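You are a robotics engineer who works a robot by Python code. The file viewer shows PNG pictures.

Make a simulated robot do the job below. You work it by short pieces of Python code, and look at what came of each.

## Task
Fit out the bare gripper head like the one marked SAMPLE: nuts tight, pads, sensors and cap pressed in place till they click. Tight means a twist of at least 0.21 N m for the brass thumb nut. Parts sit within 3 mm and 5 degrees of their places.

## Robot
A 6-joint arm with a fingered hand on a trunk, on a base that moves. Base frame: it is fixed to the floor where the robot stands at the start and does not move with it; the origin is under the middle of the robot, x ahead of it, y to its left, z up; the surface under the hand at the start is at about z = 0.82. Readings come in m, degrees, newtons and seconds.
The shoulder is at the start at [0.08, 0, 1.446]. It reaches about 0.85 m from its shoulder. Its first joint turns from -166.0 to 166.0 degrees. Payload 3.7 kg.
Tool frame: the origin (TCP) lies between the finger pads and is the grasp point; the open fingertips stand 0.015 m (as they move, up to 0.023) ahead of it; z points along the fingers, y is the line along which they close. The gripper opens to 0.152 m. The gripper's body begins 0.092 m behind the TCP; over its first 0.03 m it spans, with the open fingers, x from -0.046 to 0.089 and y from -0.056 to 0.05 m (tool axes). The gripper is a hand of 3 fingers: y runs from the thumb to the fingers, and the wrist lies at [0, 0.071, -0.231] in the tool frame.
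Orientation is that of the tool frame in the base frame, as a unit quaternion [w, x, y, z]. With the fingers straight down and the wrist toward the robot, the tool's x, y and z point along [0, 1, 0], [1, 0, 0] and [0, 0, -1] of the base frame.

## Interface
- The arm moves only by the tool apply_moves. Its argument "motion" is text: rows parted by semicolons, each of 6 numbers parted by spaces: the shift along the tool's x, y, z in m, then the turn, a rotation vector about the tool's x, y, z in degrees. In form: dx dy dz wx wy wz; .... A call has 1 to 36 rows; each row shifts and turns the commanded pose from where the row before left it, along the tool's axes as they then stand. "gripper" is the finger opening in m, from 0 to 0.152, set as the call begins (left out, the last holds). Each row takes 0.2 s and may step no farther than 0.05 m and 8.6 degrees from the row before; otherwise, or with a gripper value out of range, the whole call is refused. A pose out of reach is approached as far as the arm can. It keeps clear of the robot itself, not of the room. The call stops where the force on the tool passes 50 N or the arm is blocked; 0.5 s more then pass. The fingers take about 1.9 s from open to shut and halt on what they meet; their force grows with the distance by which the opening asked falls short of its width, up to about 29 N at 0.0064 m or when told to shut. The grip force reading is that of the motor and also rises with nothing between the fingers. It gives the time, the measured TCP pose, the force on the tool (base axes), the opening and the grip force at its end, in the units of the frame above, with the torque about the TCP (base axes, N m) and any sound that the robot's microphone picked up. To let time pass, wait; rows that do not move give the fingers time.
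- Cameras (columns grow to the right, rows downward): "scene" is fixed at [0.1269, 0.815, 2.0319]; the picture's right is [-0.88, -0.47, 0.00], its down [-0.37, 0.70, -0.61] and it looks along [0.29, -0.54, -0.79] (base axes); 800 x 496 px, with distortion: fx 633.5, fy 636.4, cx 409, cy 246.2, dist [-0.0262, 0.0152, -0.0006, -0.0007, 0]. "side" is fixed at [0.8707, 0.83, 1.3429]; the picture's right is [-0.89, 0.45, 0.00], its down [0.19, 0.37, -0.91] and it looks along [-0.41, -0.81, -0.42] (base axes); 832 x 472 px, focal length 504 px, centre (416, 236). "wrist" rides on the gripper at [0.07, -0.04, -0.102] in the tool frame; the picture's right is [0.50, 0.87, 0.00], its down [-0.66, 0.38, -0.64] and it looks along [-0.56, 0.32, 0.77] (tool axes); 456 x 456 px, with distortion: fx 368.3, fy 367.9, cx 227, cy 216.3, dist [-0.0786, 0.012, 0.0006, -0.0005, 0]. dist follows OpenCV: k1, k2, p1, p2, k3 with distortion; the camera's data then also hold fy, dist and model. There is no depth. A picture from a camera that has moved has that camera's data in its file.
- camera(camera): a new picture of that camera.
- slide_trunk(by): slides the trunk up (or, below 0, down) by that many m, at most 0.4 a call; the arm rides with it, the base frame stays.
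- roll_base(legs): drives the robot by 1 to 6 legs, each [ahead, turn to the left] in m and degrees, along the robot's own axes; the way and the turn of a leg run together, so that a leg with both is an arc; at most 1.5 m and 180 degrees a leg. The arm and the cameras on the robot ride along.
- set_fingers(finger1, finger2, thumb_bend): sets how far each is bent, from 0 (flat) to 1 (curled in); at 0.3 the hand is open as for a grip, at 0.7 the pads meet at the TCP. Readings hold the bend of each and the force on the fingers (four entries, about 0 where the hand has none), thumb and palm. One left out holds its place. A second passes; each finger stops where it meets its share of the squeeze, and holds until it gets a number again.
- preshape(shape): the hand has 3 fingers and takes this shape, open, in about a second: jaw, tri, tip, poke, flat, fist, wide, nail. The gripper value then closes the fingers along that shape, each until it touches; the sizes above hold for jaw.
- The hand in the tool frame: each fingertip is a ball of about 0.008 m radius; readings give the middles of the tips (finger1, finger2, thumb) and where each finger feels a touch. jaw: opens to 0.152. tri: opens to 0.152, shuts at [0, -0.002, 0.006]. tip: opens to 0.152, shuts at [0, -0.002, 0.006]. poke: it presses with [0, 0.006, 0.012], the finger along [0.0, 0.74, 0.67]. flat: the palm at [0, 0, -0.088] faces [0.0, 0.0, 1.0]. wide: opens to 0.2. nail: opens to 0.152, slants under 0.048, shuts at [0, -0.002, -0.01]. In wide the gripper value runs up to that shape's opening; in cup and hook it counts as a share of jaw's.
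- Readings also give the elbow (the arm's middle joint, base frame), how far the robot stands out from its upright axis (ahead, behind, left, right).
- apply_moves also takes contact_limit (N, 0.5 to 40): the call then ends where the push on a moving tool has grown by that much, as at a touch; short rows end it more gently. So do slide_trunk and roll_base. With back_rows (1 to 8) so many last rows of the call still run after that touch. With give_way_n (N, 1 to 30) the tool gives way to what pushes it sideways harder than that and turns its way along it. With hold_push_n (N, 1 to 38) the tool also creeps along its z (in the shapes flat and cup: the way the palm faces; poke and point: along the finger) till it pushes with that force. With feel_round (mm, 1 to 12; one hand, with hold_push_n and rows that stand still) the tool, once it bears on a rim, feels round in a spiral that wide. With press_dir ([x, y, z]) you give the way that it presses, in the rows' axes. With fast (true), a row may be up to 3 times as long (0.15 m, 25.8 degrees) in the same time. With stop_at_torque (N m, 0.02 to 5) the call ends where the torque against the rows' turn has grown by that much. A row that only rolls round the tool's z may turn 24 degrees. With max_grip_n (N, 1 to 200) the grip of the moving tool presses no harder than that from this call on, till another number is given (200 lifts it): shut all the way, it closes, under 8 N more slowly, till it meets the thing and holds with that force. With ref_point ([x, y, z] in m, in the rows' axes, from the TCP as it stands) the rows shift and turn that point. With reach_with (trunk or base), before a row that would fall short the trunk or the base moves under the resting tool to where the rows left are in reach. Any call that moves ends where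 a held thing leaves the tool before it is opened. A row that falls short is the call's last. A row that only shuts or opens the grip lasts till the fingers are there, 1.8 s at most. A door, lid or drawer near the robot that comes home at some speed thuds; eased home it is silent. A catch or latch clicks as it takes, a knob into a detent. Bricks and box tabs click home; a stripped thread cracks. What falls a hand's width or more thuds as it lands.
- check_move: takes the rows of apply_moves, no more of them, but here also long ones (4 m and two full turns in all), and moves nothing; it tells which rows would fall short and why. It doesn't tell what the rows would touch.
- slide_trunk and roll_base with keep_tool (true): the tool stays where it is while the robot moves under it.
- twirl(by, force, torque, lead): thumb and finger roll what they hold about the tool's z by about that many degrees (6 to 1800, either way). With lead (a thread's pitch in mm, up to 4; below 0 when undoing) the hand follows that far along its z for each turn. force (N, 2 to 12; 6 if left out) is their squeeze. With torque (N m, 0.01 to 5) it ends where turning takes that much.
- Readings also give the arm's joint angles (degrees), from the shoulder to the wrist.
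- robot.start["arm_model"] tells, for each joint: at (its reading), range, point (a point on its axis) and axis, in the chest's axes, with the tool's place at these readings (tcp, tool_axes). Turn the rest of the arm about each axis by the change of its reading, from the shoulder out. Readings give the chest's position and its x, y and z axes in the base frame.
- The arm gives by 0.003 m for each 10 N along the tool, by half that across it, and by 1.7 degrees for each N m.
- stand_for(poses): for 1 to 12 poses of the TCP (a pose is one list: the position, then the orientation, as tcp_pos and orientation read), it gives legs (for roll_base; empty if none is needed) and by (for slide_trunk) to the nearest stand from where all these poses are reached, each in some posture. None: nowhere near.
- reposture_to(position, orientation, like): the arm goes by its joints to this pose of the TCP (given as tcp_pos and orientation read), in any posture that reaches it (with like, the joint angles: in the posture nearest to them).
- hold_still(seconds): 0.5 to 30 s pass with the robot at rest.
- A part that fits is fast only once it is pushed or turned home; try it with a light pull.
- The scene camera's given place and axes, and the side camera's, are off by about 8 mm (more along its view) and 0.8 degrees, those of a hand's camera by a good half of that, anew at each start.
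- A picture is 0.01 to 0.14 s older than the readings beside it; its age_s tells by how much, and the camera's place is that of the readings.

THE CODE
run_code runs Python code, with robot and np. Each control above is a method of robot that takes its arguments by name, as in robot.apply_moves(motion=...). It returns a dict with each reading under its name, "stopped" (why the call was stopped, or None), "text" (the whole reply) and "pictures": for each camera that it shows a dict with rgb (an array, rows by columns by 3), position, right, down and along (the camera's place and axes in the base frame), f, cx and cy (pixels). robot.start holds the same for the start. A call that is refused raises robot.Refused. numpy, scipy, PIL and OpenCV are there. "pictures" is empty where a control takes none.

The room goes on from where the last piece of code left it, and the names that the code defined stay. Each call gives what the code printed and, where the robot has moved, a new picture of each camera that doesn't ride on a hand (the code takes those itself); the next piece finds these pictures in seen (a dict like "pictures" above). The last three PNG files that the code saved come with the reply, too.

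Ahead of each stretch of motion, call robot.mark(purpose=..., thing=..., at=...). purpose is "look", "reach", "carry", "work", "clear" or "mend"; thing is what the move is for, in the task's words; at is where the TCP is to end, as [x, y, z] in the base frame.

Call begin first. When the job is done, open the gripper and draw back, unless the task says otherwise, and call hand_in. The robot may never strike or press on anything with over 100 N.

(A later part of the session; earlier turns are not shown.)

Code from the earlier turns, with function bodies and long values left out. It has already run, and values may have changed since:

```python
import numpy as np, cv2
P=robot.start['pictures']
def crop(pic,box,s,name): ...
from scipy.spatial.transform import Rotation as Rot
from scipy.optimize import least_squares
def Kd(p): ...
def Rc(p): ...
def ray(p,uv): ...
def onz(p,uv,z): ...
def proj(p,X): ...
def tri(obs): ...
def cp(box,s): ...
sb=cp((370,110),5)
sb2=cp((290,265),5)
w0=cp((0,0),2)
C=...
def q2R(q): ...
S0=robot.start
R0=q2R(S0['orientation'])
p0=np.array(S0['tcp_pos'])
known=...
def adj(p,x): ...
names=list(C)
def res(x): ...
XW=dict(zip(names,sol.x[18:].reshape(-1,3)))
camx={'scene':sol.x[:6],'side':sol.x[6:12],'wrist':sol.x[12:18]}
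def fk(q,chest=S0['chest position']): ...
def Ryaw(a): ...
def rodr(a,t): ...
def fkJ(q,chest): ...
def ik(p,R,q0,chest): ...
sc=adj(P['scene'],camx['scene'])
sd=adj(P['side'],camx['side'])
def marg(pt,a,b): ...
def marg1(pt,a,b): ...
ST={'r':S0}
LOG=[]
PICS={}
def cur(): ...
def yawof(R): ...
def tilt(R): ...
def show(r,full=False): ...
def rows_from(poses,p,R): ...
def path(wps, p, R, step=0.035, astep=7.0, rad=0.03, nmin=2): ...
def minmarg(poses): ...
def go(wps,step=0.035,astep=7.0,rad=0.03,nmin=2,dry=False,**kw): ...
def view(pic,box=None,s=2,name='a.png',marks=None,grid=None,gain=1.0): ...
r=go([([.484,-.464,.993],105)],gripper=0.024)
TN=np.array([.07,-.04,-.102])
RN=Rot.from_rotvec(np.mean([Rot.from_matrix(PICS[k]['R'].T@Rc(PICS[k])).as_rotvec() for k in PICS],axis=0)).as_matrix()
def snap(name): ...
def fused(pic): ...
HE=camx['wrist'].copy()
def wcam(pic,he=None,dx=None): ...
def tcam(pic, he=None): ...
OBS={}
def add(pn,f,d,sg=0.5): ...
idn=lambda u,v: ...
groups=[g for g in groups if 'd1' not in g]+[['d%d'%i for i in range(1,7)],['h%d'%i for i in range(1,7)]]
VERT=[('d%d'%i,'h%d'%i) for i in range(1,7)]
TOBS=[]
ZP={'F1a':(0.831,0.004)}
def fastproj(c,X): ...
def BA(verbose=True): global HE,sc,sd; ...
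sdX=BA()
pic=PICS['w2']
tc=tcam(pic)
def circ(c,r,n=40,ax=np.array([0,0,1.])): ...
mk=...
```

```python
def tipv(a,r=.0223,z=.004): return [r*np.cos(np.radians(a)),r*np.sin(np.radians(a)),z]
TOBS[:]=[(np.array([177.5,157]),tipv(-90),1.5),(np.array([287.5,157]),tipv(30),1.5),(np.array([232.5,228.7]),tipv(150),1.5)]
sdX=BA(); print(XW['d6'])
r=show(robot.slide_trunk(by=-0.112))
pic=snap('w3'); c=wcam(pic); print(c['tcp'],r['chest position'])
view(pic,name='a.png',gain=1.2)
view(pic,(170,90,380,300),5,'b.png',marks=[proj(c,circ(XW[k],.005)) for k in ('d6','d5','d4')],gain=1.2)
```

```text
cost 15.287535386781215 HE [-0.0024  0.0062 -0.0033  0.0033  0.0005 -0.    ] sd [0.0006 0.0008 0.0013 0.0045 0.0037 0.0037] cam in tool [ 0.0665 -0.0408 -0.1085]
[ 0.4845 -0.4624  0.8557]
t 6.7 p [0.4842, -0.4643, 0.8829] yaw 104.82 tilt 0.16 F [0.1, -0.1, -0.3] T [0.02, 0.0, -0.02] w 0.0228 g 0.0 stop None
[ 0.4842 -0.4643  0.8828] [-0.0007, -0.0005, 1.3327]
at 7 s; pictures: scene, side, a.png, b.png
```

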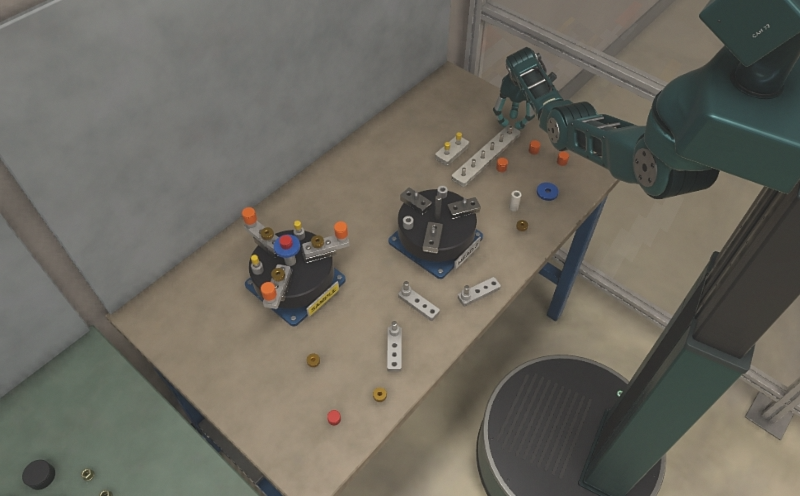

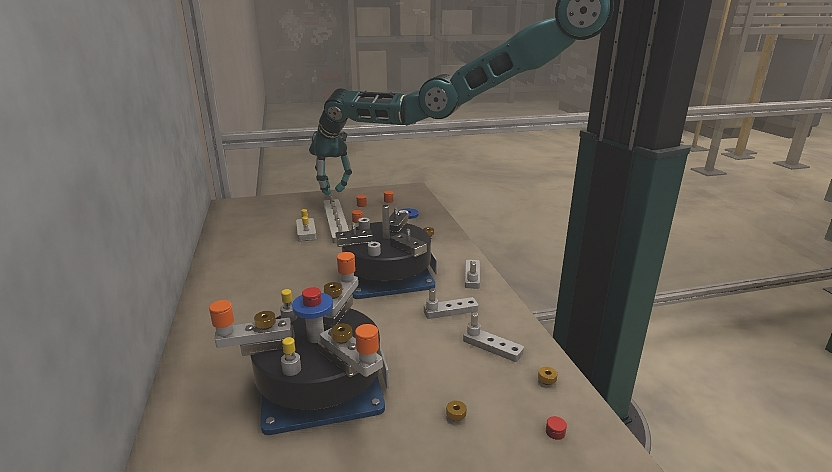

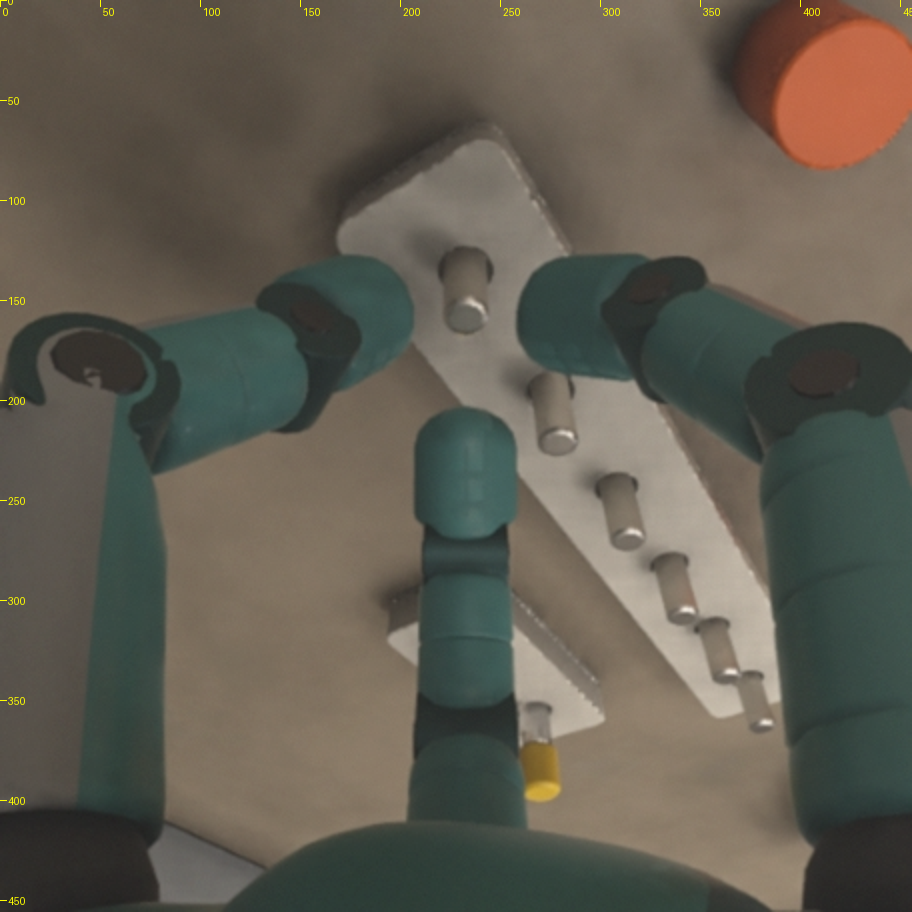

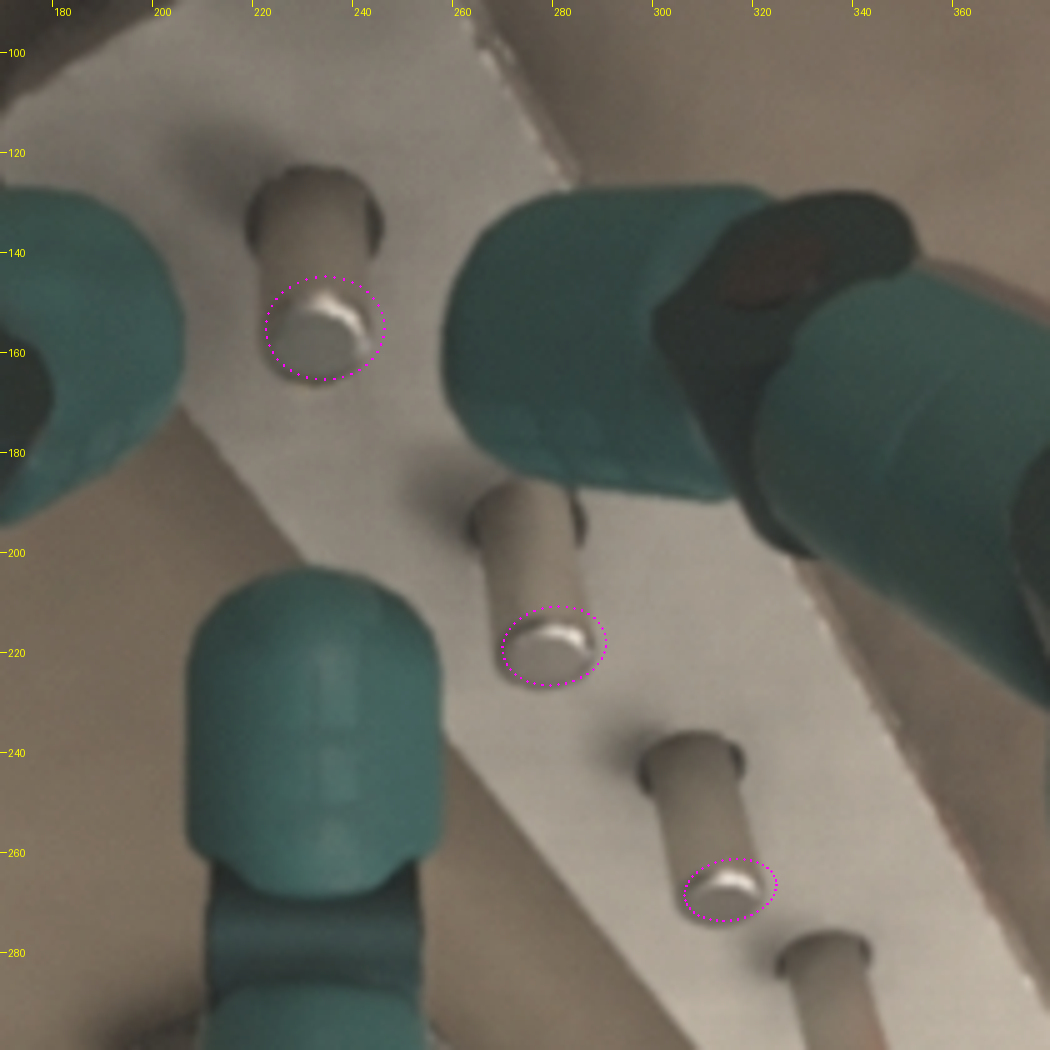

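```python
add('w3',cp((170,90),5),{'d6':(317,340),'d5':(546,657),'d4':(721,900),'h6':(314,228),'h5':(527,527),'h4':(692,770),'h3':(823,962)})
add('w3',w0,{'d3':(683,613),'d2':(726,675),'d1':(762,724),'h2':(713,628),'h1':(752,680),'sen2':(543,790),'pad2':(848,92)},0.8)
sdX=BA()
for k in ('d6','h6','d1','pad2'): print(k,XW[k],sdX[k])
c=wcam(PICS['w3']); print(c['tcp'], 'rel',XW['d6']-c['tcp'])
tgt=cur()[0]+XW['d6']-c['tcp']
print(minmarg([(tgt,Ryaw(105))]))
```

```text
cost 24.14379162631826 HE [-0.0024  0.0053 -0.0034 -0.0025  0.0005 -0.0018] sd [0.0006 0.0006 0.0012 0.0033 0.0031 0.0036] cam in tool [ 0.0671 -0.0412 -0.108 ]
d6 [ 0.4855 -0.4622  0.856 ] [0.0007 0.0006 0.0012]
h6 [ 0.4854 -0.4623  0.8364] [0.0007 0.0006 0.0013]
d1 [ 0.53   -0.2574  0.8559] [0.0009 0.0011 0.0012]
pad2 [ 0.4034 -0.4426  0.8466] [0.0006 0.0005 0.0012]
[ 0.484  -0.4643  0.8829] rel [ 0.0015  0.0021 -0.0269]
[8]
at 7 s; pictures: none, as the robot has not moved
```

```python
r=go([(tgt+[0,0,.012],105),(tgt,105)],step=0.012,rad=0.008)
pic=snap('w4'); c=wcam(pic); print(c['tcp'],r['chest position'],r['joint angles'])
view(pic,(170,110,310,250),7,'a.png',marks=[proj(c,circ(XW['d6'],.00475)),proj(c,circ(XW['h6'],.006))]+[proj(tcam(pic),[0,0,z]) for z in (0,.02)],gain=1.3)
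```

```text
t 8.1 p [0.4866, -0.4625, 0.8546] yaw 105.40 tilt 0.11 F [0.0, 0.3, -0.8] T [0.0, -0.02, -0.01] w 0.0228 g 0.0 stop None
    {"joints allow a turn about the tool's z of": [0.0, -20.0]}
[ 0.4861 -0.4622  0.8556] [-0.0005, -0.0006, 1.3327] [45.5, 55.1, 0.0, 24.8, -25.4, -46.4, -138.7]
at 8 s; pictures: scene, side, a.png
```

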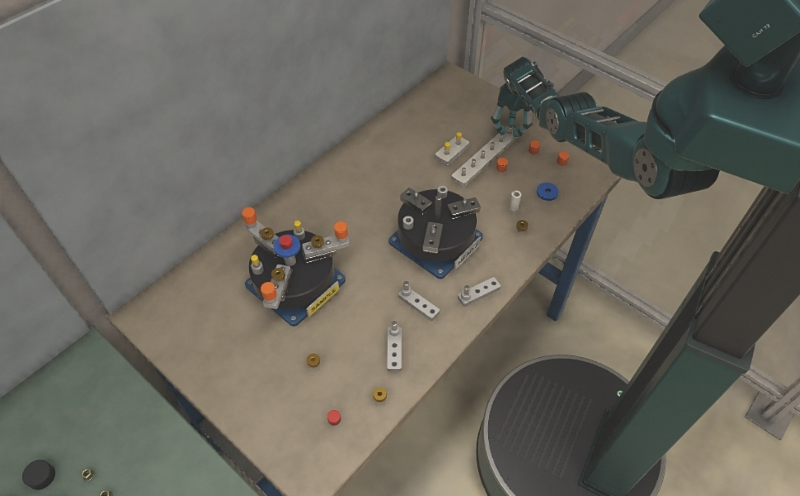

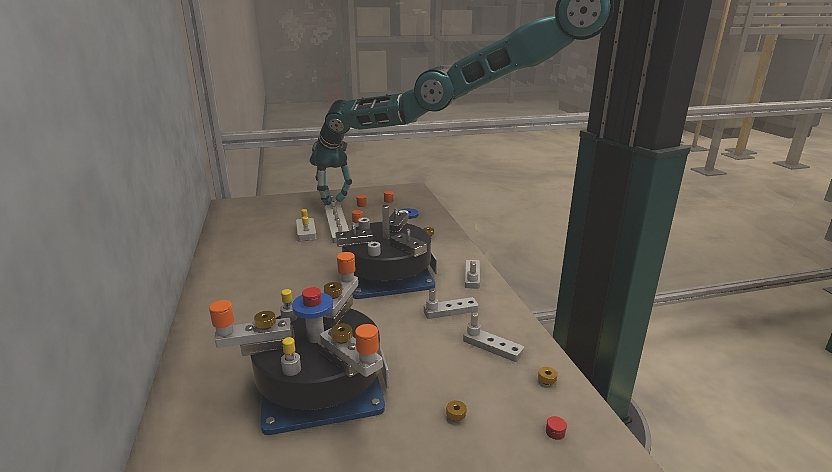

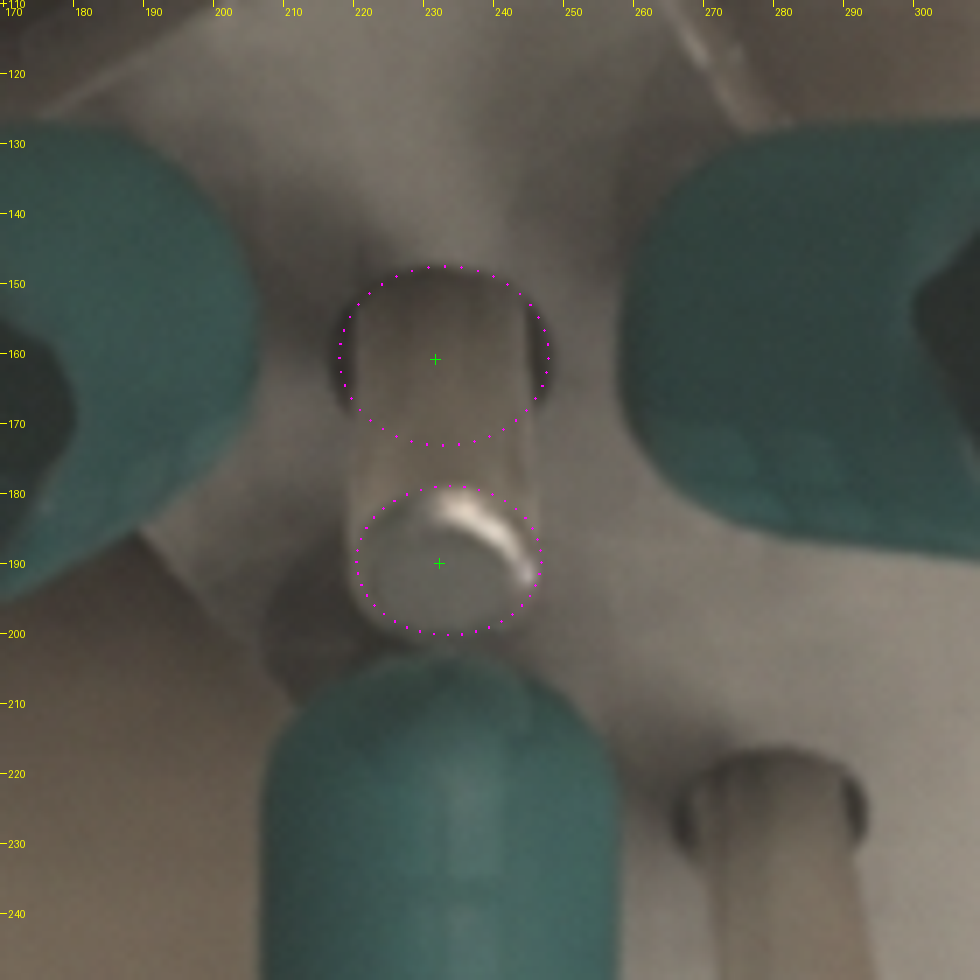

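```python
add('w4',cp((170,110),7),{'d6':(440,570),'h6':(443,357)})
def grip(w,**kw): return show(robot.apply_moves(motion='0 0 0 0 0 0',gripper=w,**kw))
r=grip(0.0,max_grip_n=20); print(r['fingertips'],r['finger forces'])
pic=snap('w5')
view(pic,(170,110,310,250),7,'a.png',marks=[proj(tcam(pic),[0,0,z]) for z in (0,.02)],gain=1.3)
```

```text
t 9.4 p [0.4865, -0.4624, 0.8541] yaw 105.40 tilt 0.11 F [-0.8, -0.4, -0.1] T [0.03, 0.01, -0.02] w 0.0066 g 20.2 stop None
    {'mean force': [-0.14, 0.11, 0.29], 'touch': [[0.0053, 0.0019, 0.0062], [-0.0028, 0.0023, 0.0057], [0.0012, -0.0061, 0.005]], "joints allow a turn about the tool's z of": [0.0, -20.0]}
[[0.0089, 0.0044, 0.0058], [-0.008, 0.0052, 0.0052], [-0.0006, -0.0108, 0.0045]] [18.1, 17.2, 0.0, 0.0, 17.9, 0.1]
at 9 s; pictures: scene, side, a.png
```

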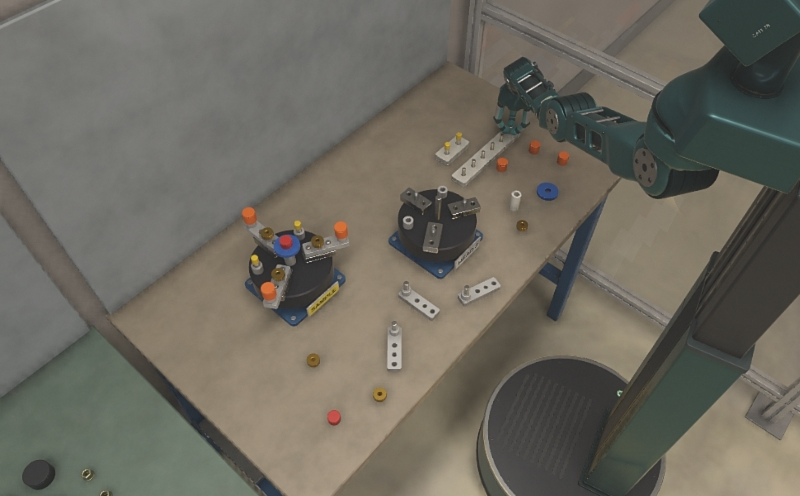

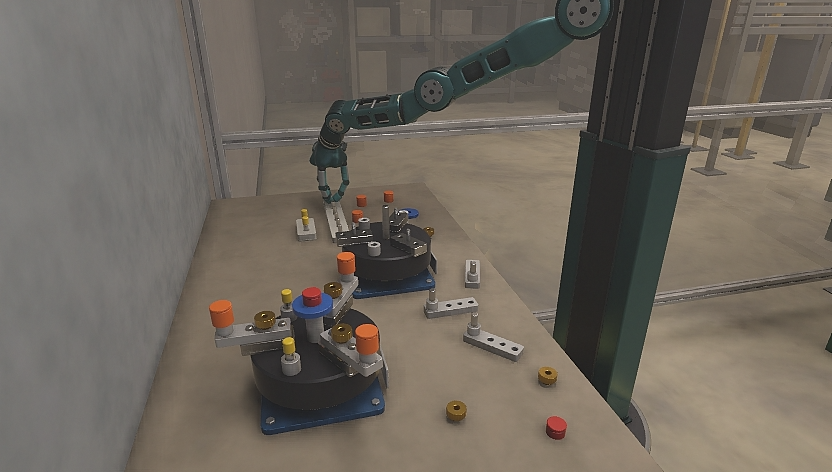

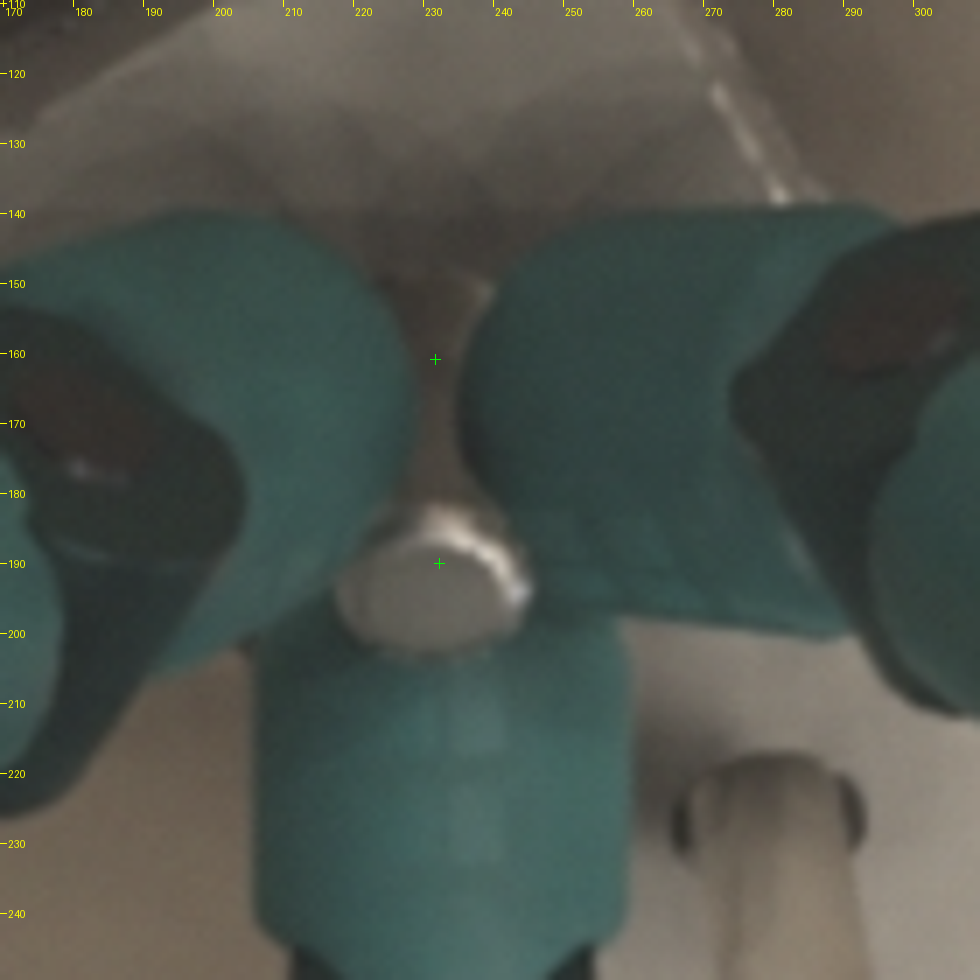

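```python
robot.mark(purpose='carry',thing='dowel',at=[.442,-.108,.935])
p,R=cur()
r=go([(p+[0,0,.018],105.4),(p+[0,0,.05],105.4),([.465,-.30,.985],120),([.445,-.17,.995],130)],step=0.03,rad=0.02,dry=True)
r=go([(p+[0,0,.03],105.4)],step=0.012)
r=go([(p+[0,0.01,.06],106),([.465,-.30,.985],120),([.445,-.17,.99],130)],rad=0.04)
pic=snap('w6'); c=wcam(pic)
view(pic,name='a.png',gain=1.3,marks=[proj(c,XW[k]) for k in ('Ao','Ai','Bo','Bi','Co','Ci','post','sock1','sock2')])
view(pic,(170,110,310,250),7,'b.png',marks=[proj(tcam(pic),[0,0,z]) for z in (0,.02,.03,.04)],gain=1.3)
```

```text
margins [13, 22, 24, 21, 18, 16, 14, 12, 11, 10, 10, 9, 9, 7, 7]
every row is in reach
fingertips at the last pose, as now bent (base frame): [[0.435, -0.171, 0.99], [0.448, -0.16, 0.991], [0.452, -0.177, 0.991]]
t 10.7 p [0.4871, -0.4624, 0.8851] yaw 105.40 tilt 0.11 F [0.6, 0.3, -0.7] T [0.0, -0.01, 0.02] w 0.0066 g 19.8 stop None
    {'touch': [[0.0045, 0.0024, 0.0067], [-0.0028, 0.002, 0.0064], [0.0008, -0.0053, 0.0043]], "joints allow a turn about the tool's z of": [20.0, -20.0]}
t 13.6 p [0.4454, -0.1693, 0.9893] yaw 129.41 tilt 0.26 F [-0.1, -0.2, -0.4] T [0.01, 0.01, 0.04] w 0.0063 g 20.5 stop None
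    {'touch': [[0.0043, 0.0016, 0.0056], [-0.0024, 0.0024, 0.0054], [0.0019, -0.0064, 0.0053]], "joints allow a turn about the tool's z of": [30.0, -10.0]}
at 14 s; pictures: scene, side, a.png, b.png
```

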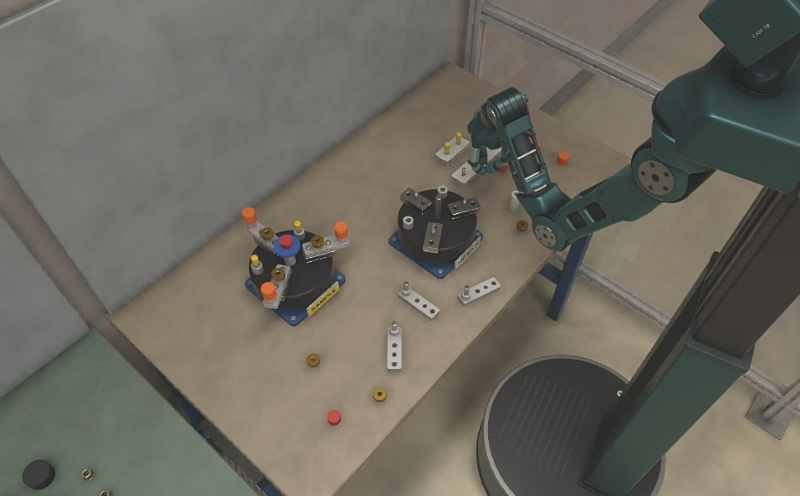

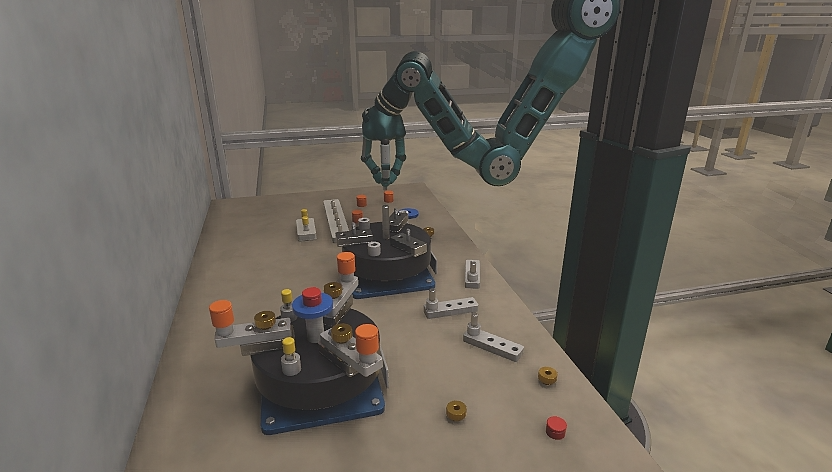

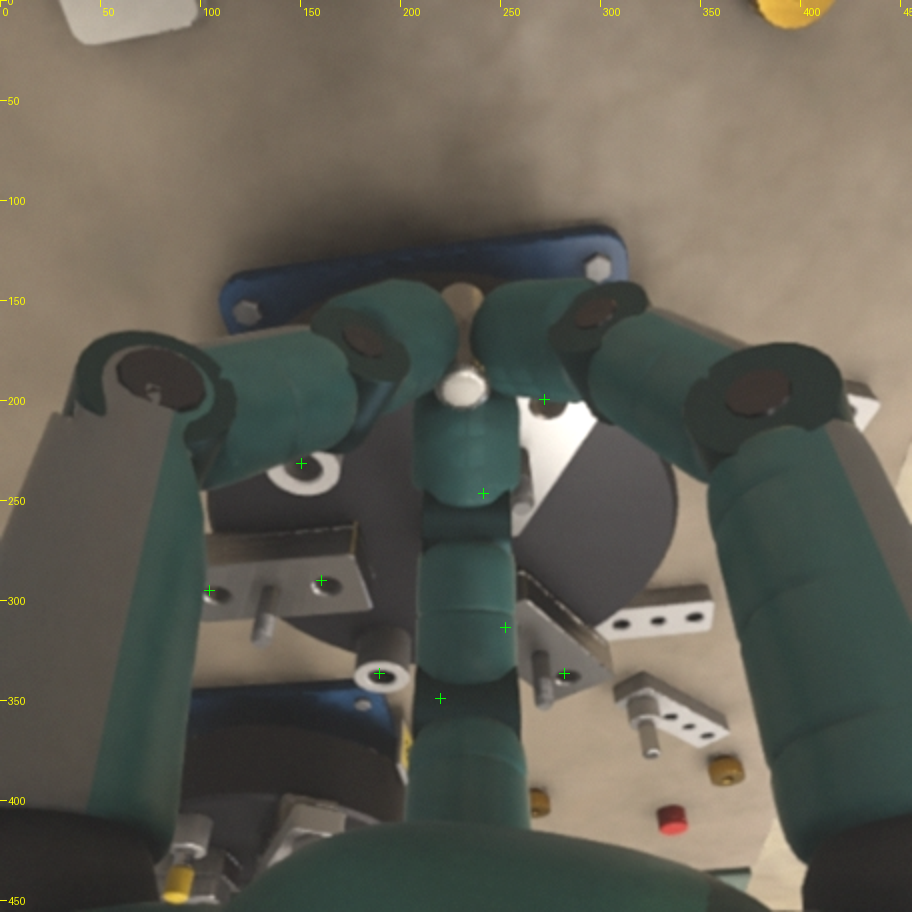

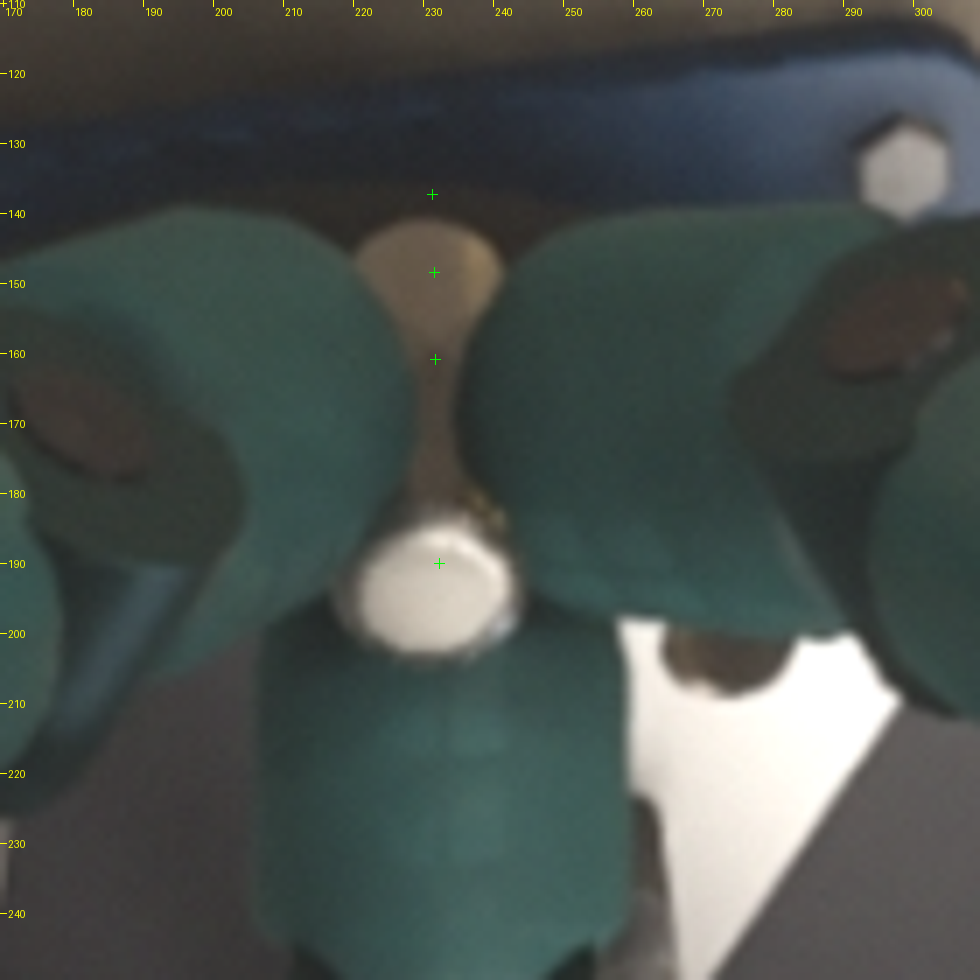

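```python
view(pic,(95,215,225,355),8,'a.png',gain=1.5)
view(pic,(250,275,385,425),7,'b.png',gain=1.2)
print(ST['r']['elbow'])
```

```text
[0.2273, -0.0516, 1.0294]
at 14 s; pictures: a.png, b.png
```

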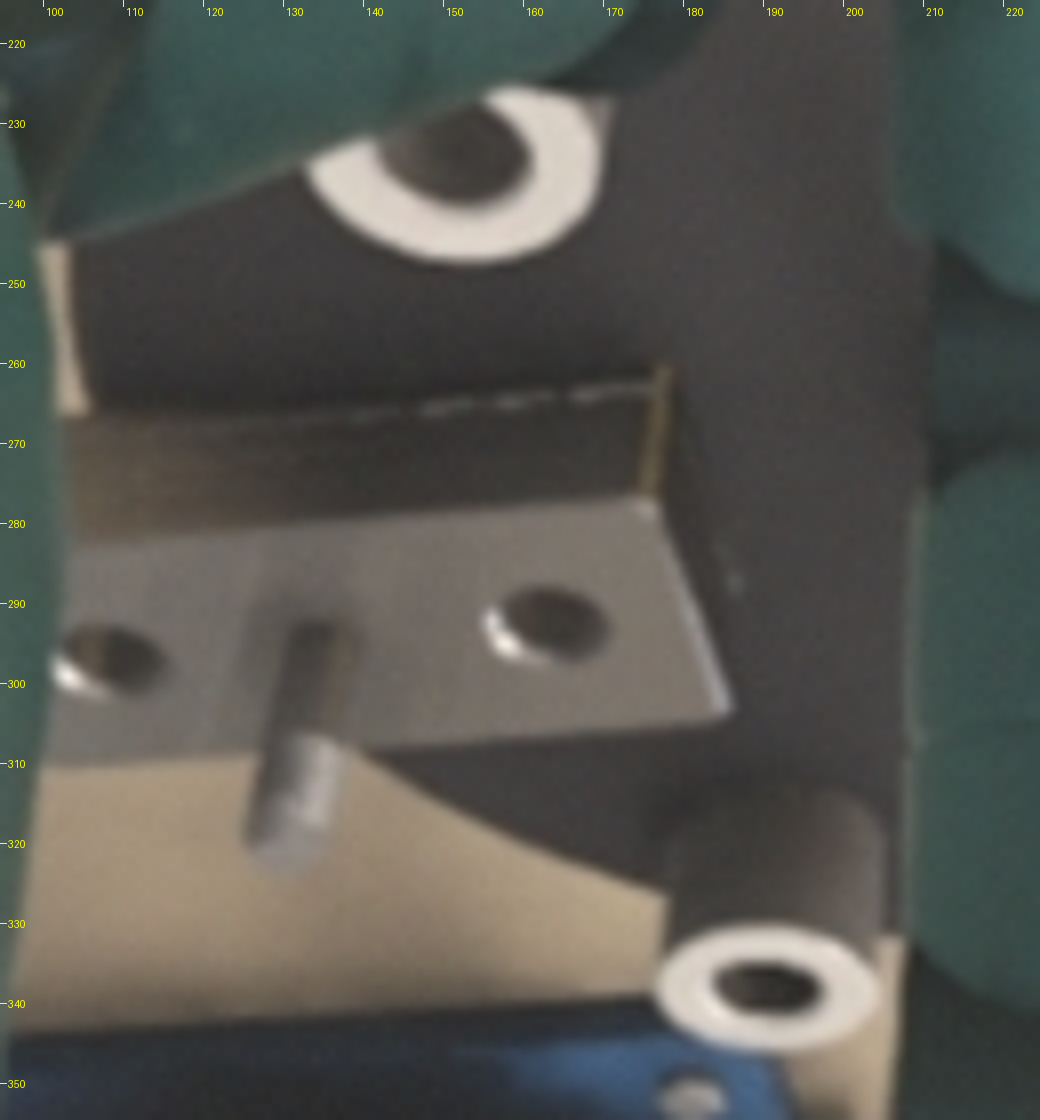

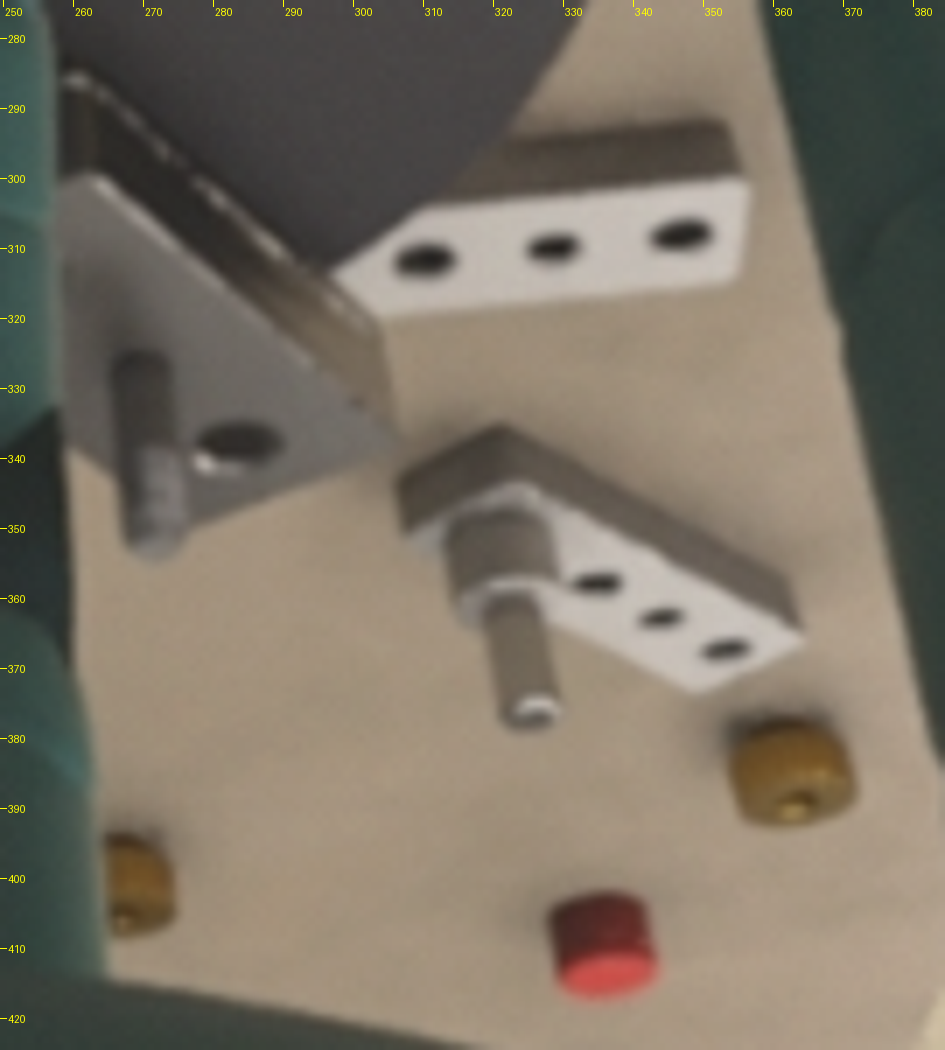

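```python
add('w6',cp((95,215),8),{'Ai':(546,626),'Ao':(109,661),'sock2':(767,988),'sock1':(454,156),'studA':(284,852),'S_b1':(691,1100)},0.5)
add('w6',cp((250,275),7),{'Co':(238,448),'F2a':(425,260),'F2b':(553,248),'F2c':(681,235),'F1a':(597,583),'F1b':(661,618),'F1c':(726,650),'F1p':(529,713),'cap':(607,974),'nut2':(795,804),'nut1':(122,920),'studC':(156,543)},0.6)
add('w6',cp((170,110),7),{'Bo':(730,646),'H_b3':(904,172)},0.7)
OBS[('scene','H_b3')]=(np.array(sb(540,620)),0.7)
for k in ('studA','studB','studC'):
    OBS[('scene',k)]=(np.array(C[k][0]),1.0); OBS[('side',k)]=(np.array(C[k][1]),1.0)
groups.append(['studA','studB','studC']); groups[3].append('H_b3')
sdX=BA()
HK=['Ao','Ai','Bo','Bi','Co','Ci','studA','studB','studC','post','sock1','sock2']
for k in HK: print(k,XW[k],sdX[k])
for a in (145,148,151,154):
    print(a,minmarg([(np.array([.441,-.108,z]),Ryaw(a)) for z in (.98,.96,.945,.935)]))
```

```text
cost 154.46866794295653 HE [-0.0024  0.0051 -0.0033 -0.0037  0.0005 -0.005 ] sd [0.0005 0.0005 0.0011 0.0023 0.0027 0.003 ] cam in tool [ 0.0673 -0.0412 -0.1078]
  outlier w6 S_b1 [17.917  42.5331]
Ao [ 0.5861 -0.0601  0.9235] [0.0012 0.0014 0.0012]
Ai [ 0.5433 -0.051   0.9235] [0.001  0.0013 0.0012]
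Bo [ 0.4413 -0.1062  0.9235] [0.0007 0.001  0.0012]
Bi [ 0.4717 -0.0746  0.9235] [0.0014 0.002  0.0012]
Co [0.4735 0.0421 0.9235] [0.001  0.0016 0.0012]
Ci [0.4879 0.0003 0.9235] [0.0013 0.0019 0.0012]
studA [ 0.5649 -0.0539  0.9457] [0.0012 0.0016 0.0013]
studB [ 0.4565 -0.0889  0.9457] [0.0021 0.003  0.0013]
studC [0.4804 0.0221 0.9457] [0.001  0.0019 0.0013]
post [ 0.4994 -0.0402  0.9746] [0.0014 0.0027 0.0021]
sock1 [ 0.5223 -0.1086  0.9244] [0.0009 0.0011 0.0013]
sock2 [0.5486 0.0124 0.9244] [0.0011 0.0016 0.0013]
145 [5, 6, 7, 8]
148 [3, 4, 5, 5]
151 [1, 2, 2, 3]
154 [-1, -1, 0, 0]
at 14 s; pictures: none, as the robot has not moved
```

```python
del OBS[('w6','S_b1')]
sdX=BA(False); print(XW['Bo'])
r=go([([XW['Bo'][0],XW['Bo'][1],.980],149.5)],step=0.025,astep=6)
pic=snap('w7'); c=wcam(pic); print(c['tcp'],r['joint angles'])
view(pic,name='a.png',gain=1.3,marks=[proj(c,XW[k]) for k in HK])
view(pic,(170,85,310,225),7,'b.png',marks=[proj(c,circ(XW['Bo'],.006))],gain=1.3)
```

```text
[ 0.4413 -0.106   0.9231]
t 15.3 p [0.441, -0.1035, 0.9803] yaw 149.90 tilt 0.46 F [0.6, 0.4, -0.4] T [-0.03, 0.03, -0.02] w 0.0069 g 19.8 stop None
    {'touch': [[0.0042, 0.0022, 0.0065], [-0.0034, 0.0026, 0.0043], [0.0004, -0.0055, 0.0054]], "joints allow a turn about the tool's z of": [40.0, 0.0]}
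[ 0.4408 -0.104   0.9802] [13.3, 16.6, 0.0, 128.8, -11.0, -106.7, -169.9]
at 15 s; pictures: scene, side, a.png, b.png
```

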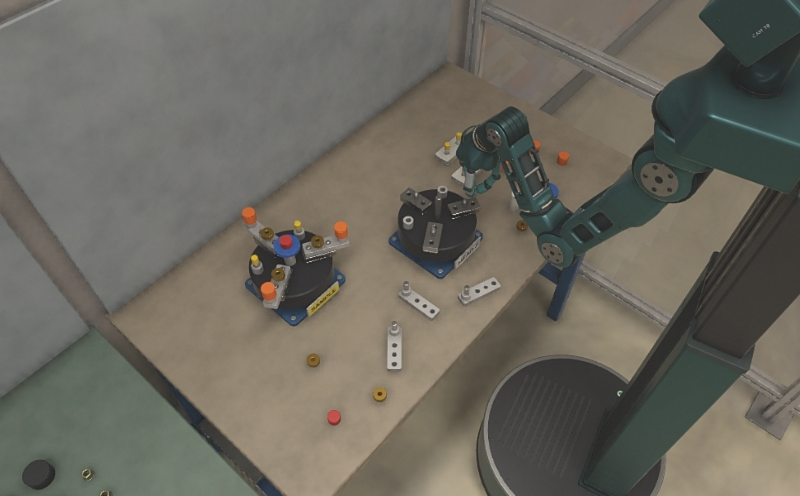

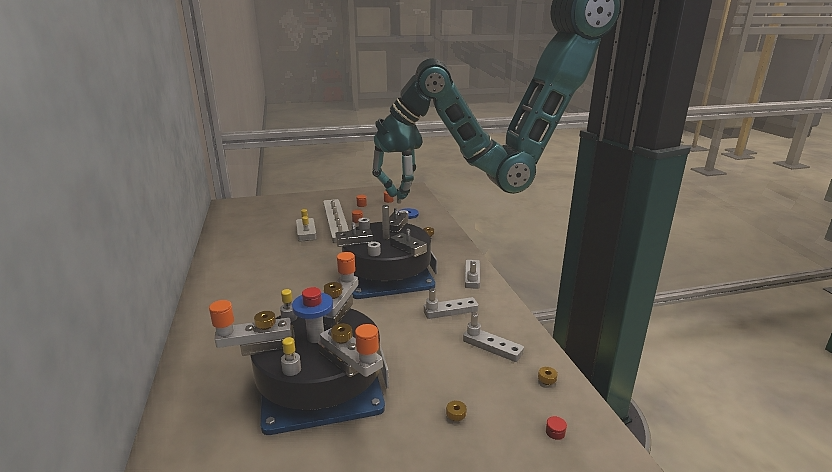

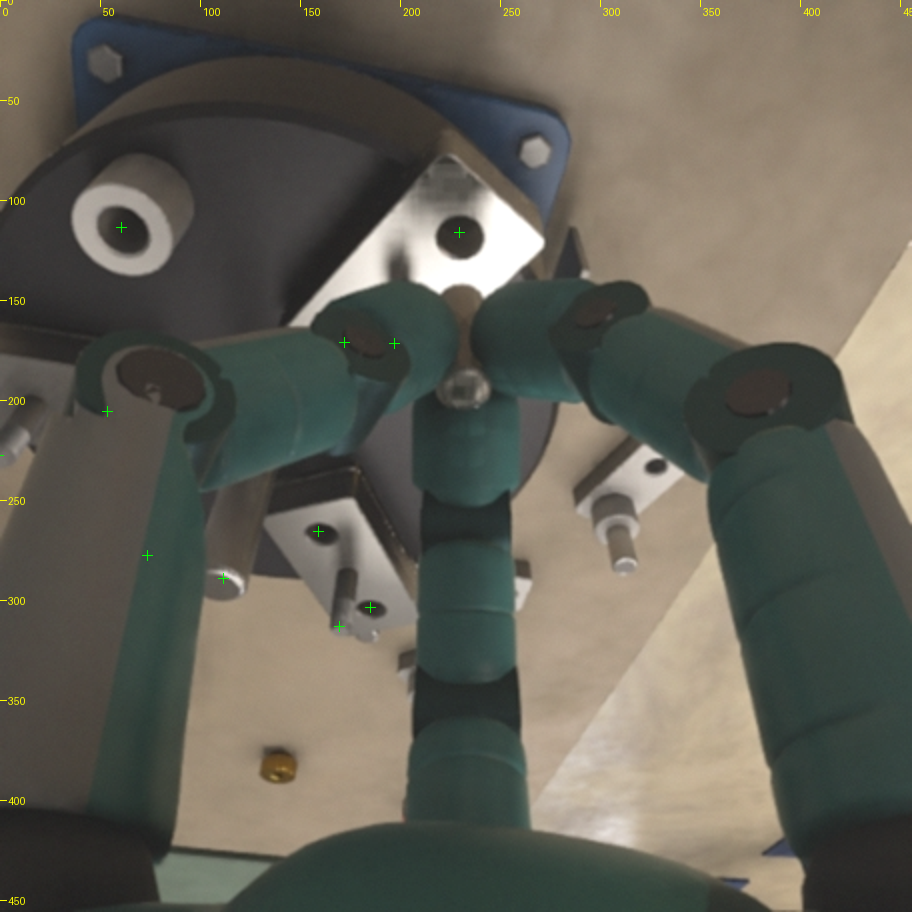

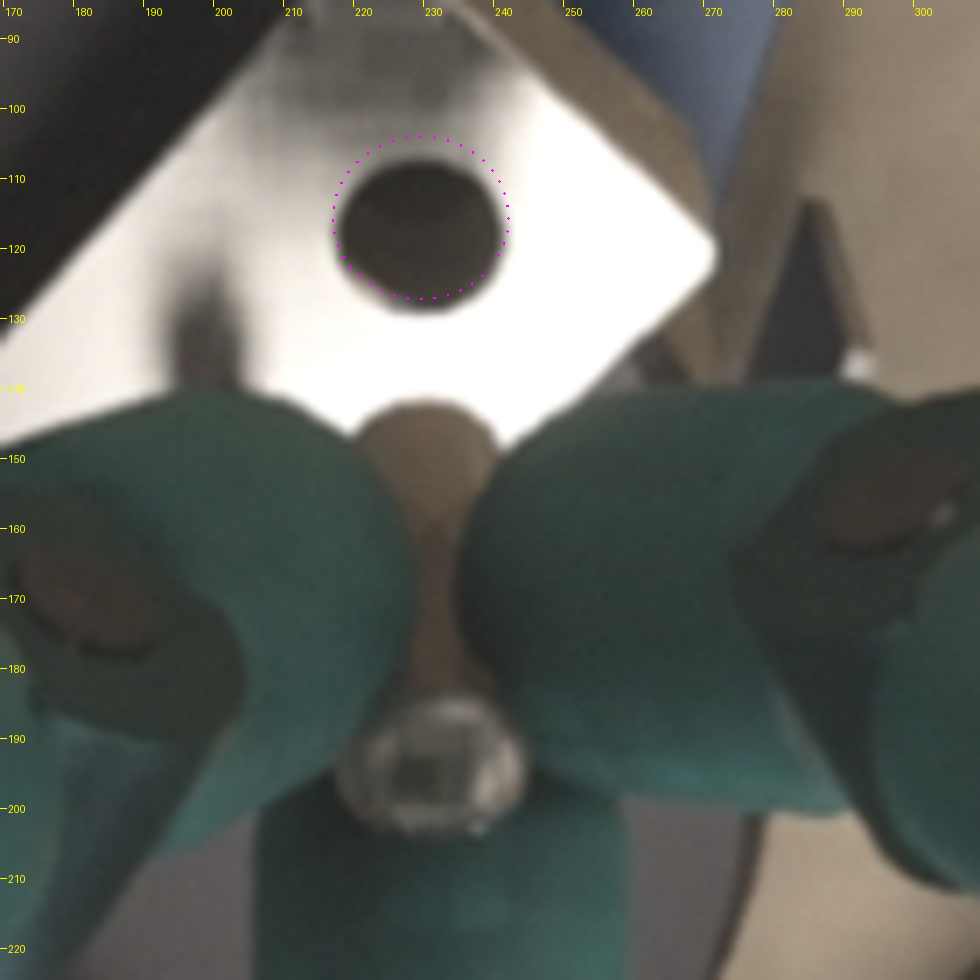

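```python
view(pic,(95,235,215,335),8,'a.png',gain=1.5)
view(pic,(20,5,140,145),7,'b.png',gain=1.3)
view(pic,(250,55,350,300),4,'c.png',gain=1.2)
```

```text
at 15 s; pictures: a.png, b.png, c.png
```

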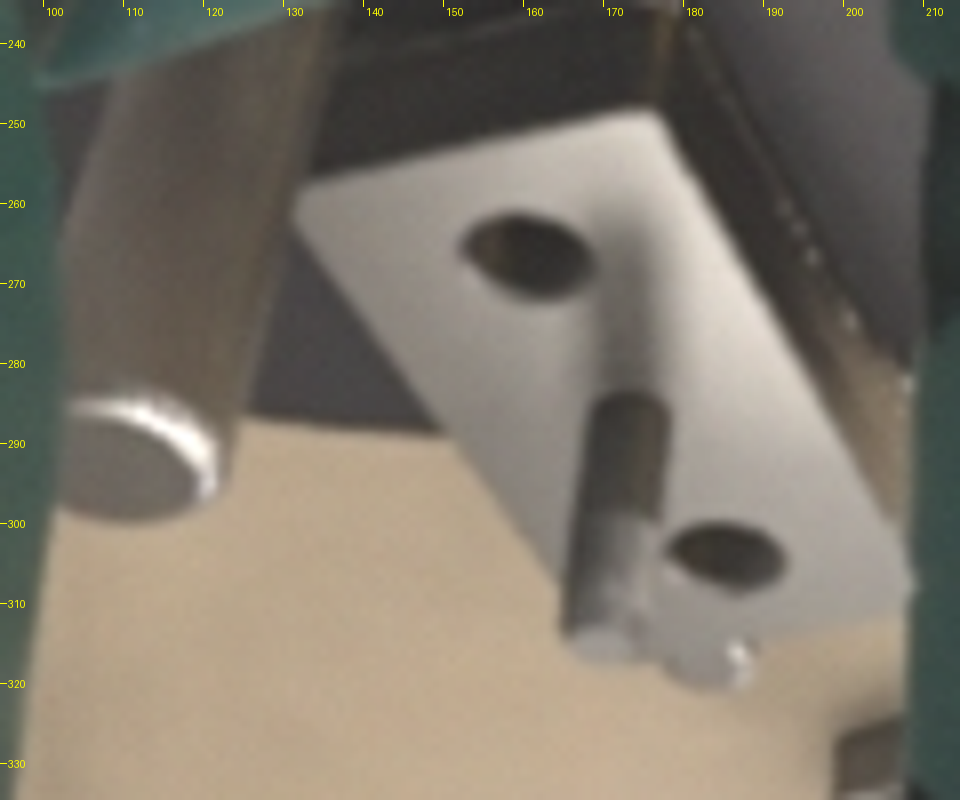

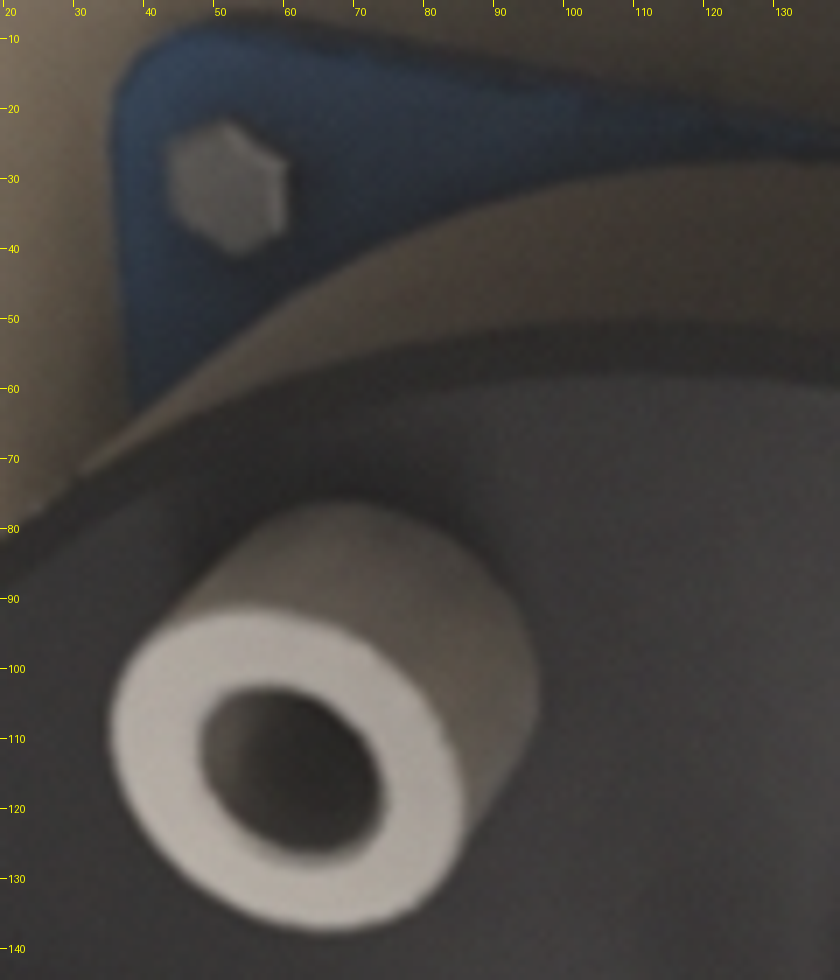

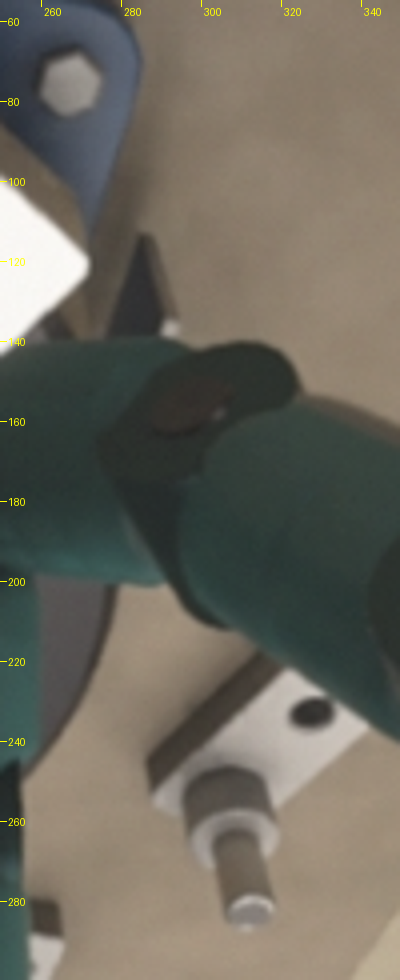

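```python
add('w7',cp((170,85),7),{'Bo':(421,237)},0.3)
add('w7',cp((95,235),8),{'Ci':(529,258),'Co':(727,557),'post':(112,465),'studC':(603,643),'F2p':(708,664)},0.5)
add('w7',cp((20,5),7),{'sock1':(291,772),'H_b4':(222,191)},0.5)
add('w7',cp((250,55),4),{'H_b3':(71,85),'F3a':(312,713),'F3p':(251,913)},0.5)
add('w7',w0,{'nut1':(278,772)},1.0)
add('w6',w0,{'H_b4':(246,313)},0.7)
OBS[('scene','F3a')]=(np.array(sb2(937,131)),.6);OBS[('scene','F3b')]=(np.array(sb2(979,111)),.6);OBS[('scene','F3c')]=(np.array(sb2(1019,91)),.6)
groups[3].append('H_b4')
for g in groups:
    if 'F1a' in g: g+=['F3a','F3b','F3c']
sdX=BA()
for k in HK: print(k,XW[k],sdX[k])
c=wcam(PICS['w7']); print(c['tcp'],PICS['w7']['dx'],'hole in tool',c['R'].T@(XW['Bo']-c['tcp']),'base',XW['Bo']-c['tcp'])
tc=tcam(pic); print('top',onz(tc,(231.2,193.8),-0.0015),onz(tc,(231.2,193.8),-0.0025),'bot',onz(tc,(230.6,151),0.028))
```

```text
cost 36.61078361917041 HE [-0.0023  0.0053 -0.0035 -0.0025  0.     -0.0038] sd [0.0005 0.0005 0.001  0.0021 0.0026 0.0028] cam in tool [ 0.0673 -0.0411 -0.108 ]
Ao [ 0.5864 -0.0597  0.9232] [0.0011 0.0013 0.0012]
Ai [ 0.5435 -0.0505  0.9232] [0.0009 0.0013 0.0012]
Bo [ 0.4414 -0.1054  0.9232] [0.0005 0.0008 0.0012]
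Bi [ 0.4718 -0.0741  0.9232] [0.0013 0.0019 0.0012]
Co [0.4735 0.0426 0.9232] [0.0008 0.0015 0.0012]
Ci [0.487  0.001  0.9232] [0.0008 0.0013 0.0012]
studA [ 0.5651 -0.0535  0.9455] [0.0012 0.0015 0.0013]
studB [ 0.4565 -0.0883  0.9455] [0.002  0.0029 0.0013]
studC [0.4805 0.0234 0.9455] [0.0008 0.0017 0.0013]
post [ 0.501  -0.0386  0.9755] [0.0008 0.0015 0.0013]
sock1 [ 0.5224 -0.1084  0.9241] [0.0007 0.001  0.0012]
sock2 [0.5488 0.0129 0.9241] [0.001  0.0015 0.0012]
[ 0.4409 -0.1044  0.9799] [ 0.0001 -0.0004 -0.0002 -0.     -0.0002 -0.0001] hole in tool [ 0.0008 -0.0013  0.0567] base [ 0.0005 -0.001  -0.0568]
top [-0.0006 -0.0001 -0.0015] [ 0.     -0.0005 -0.0025] bot [-0.0002 -0.0004  0.028 ]
at 15 s; pictures: none, as the robot has not moved
```

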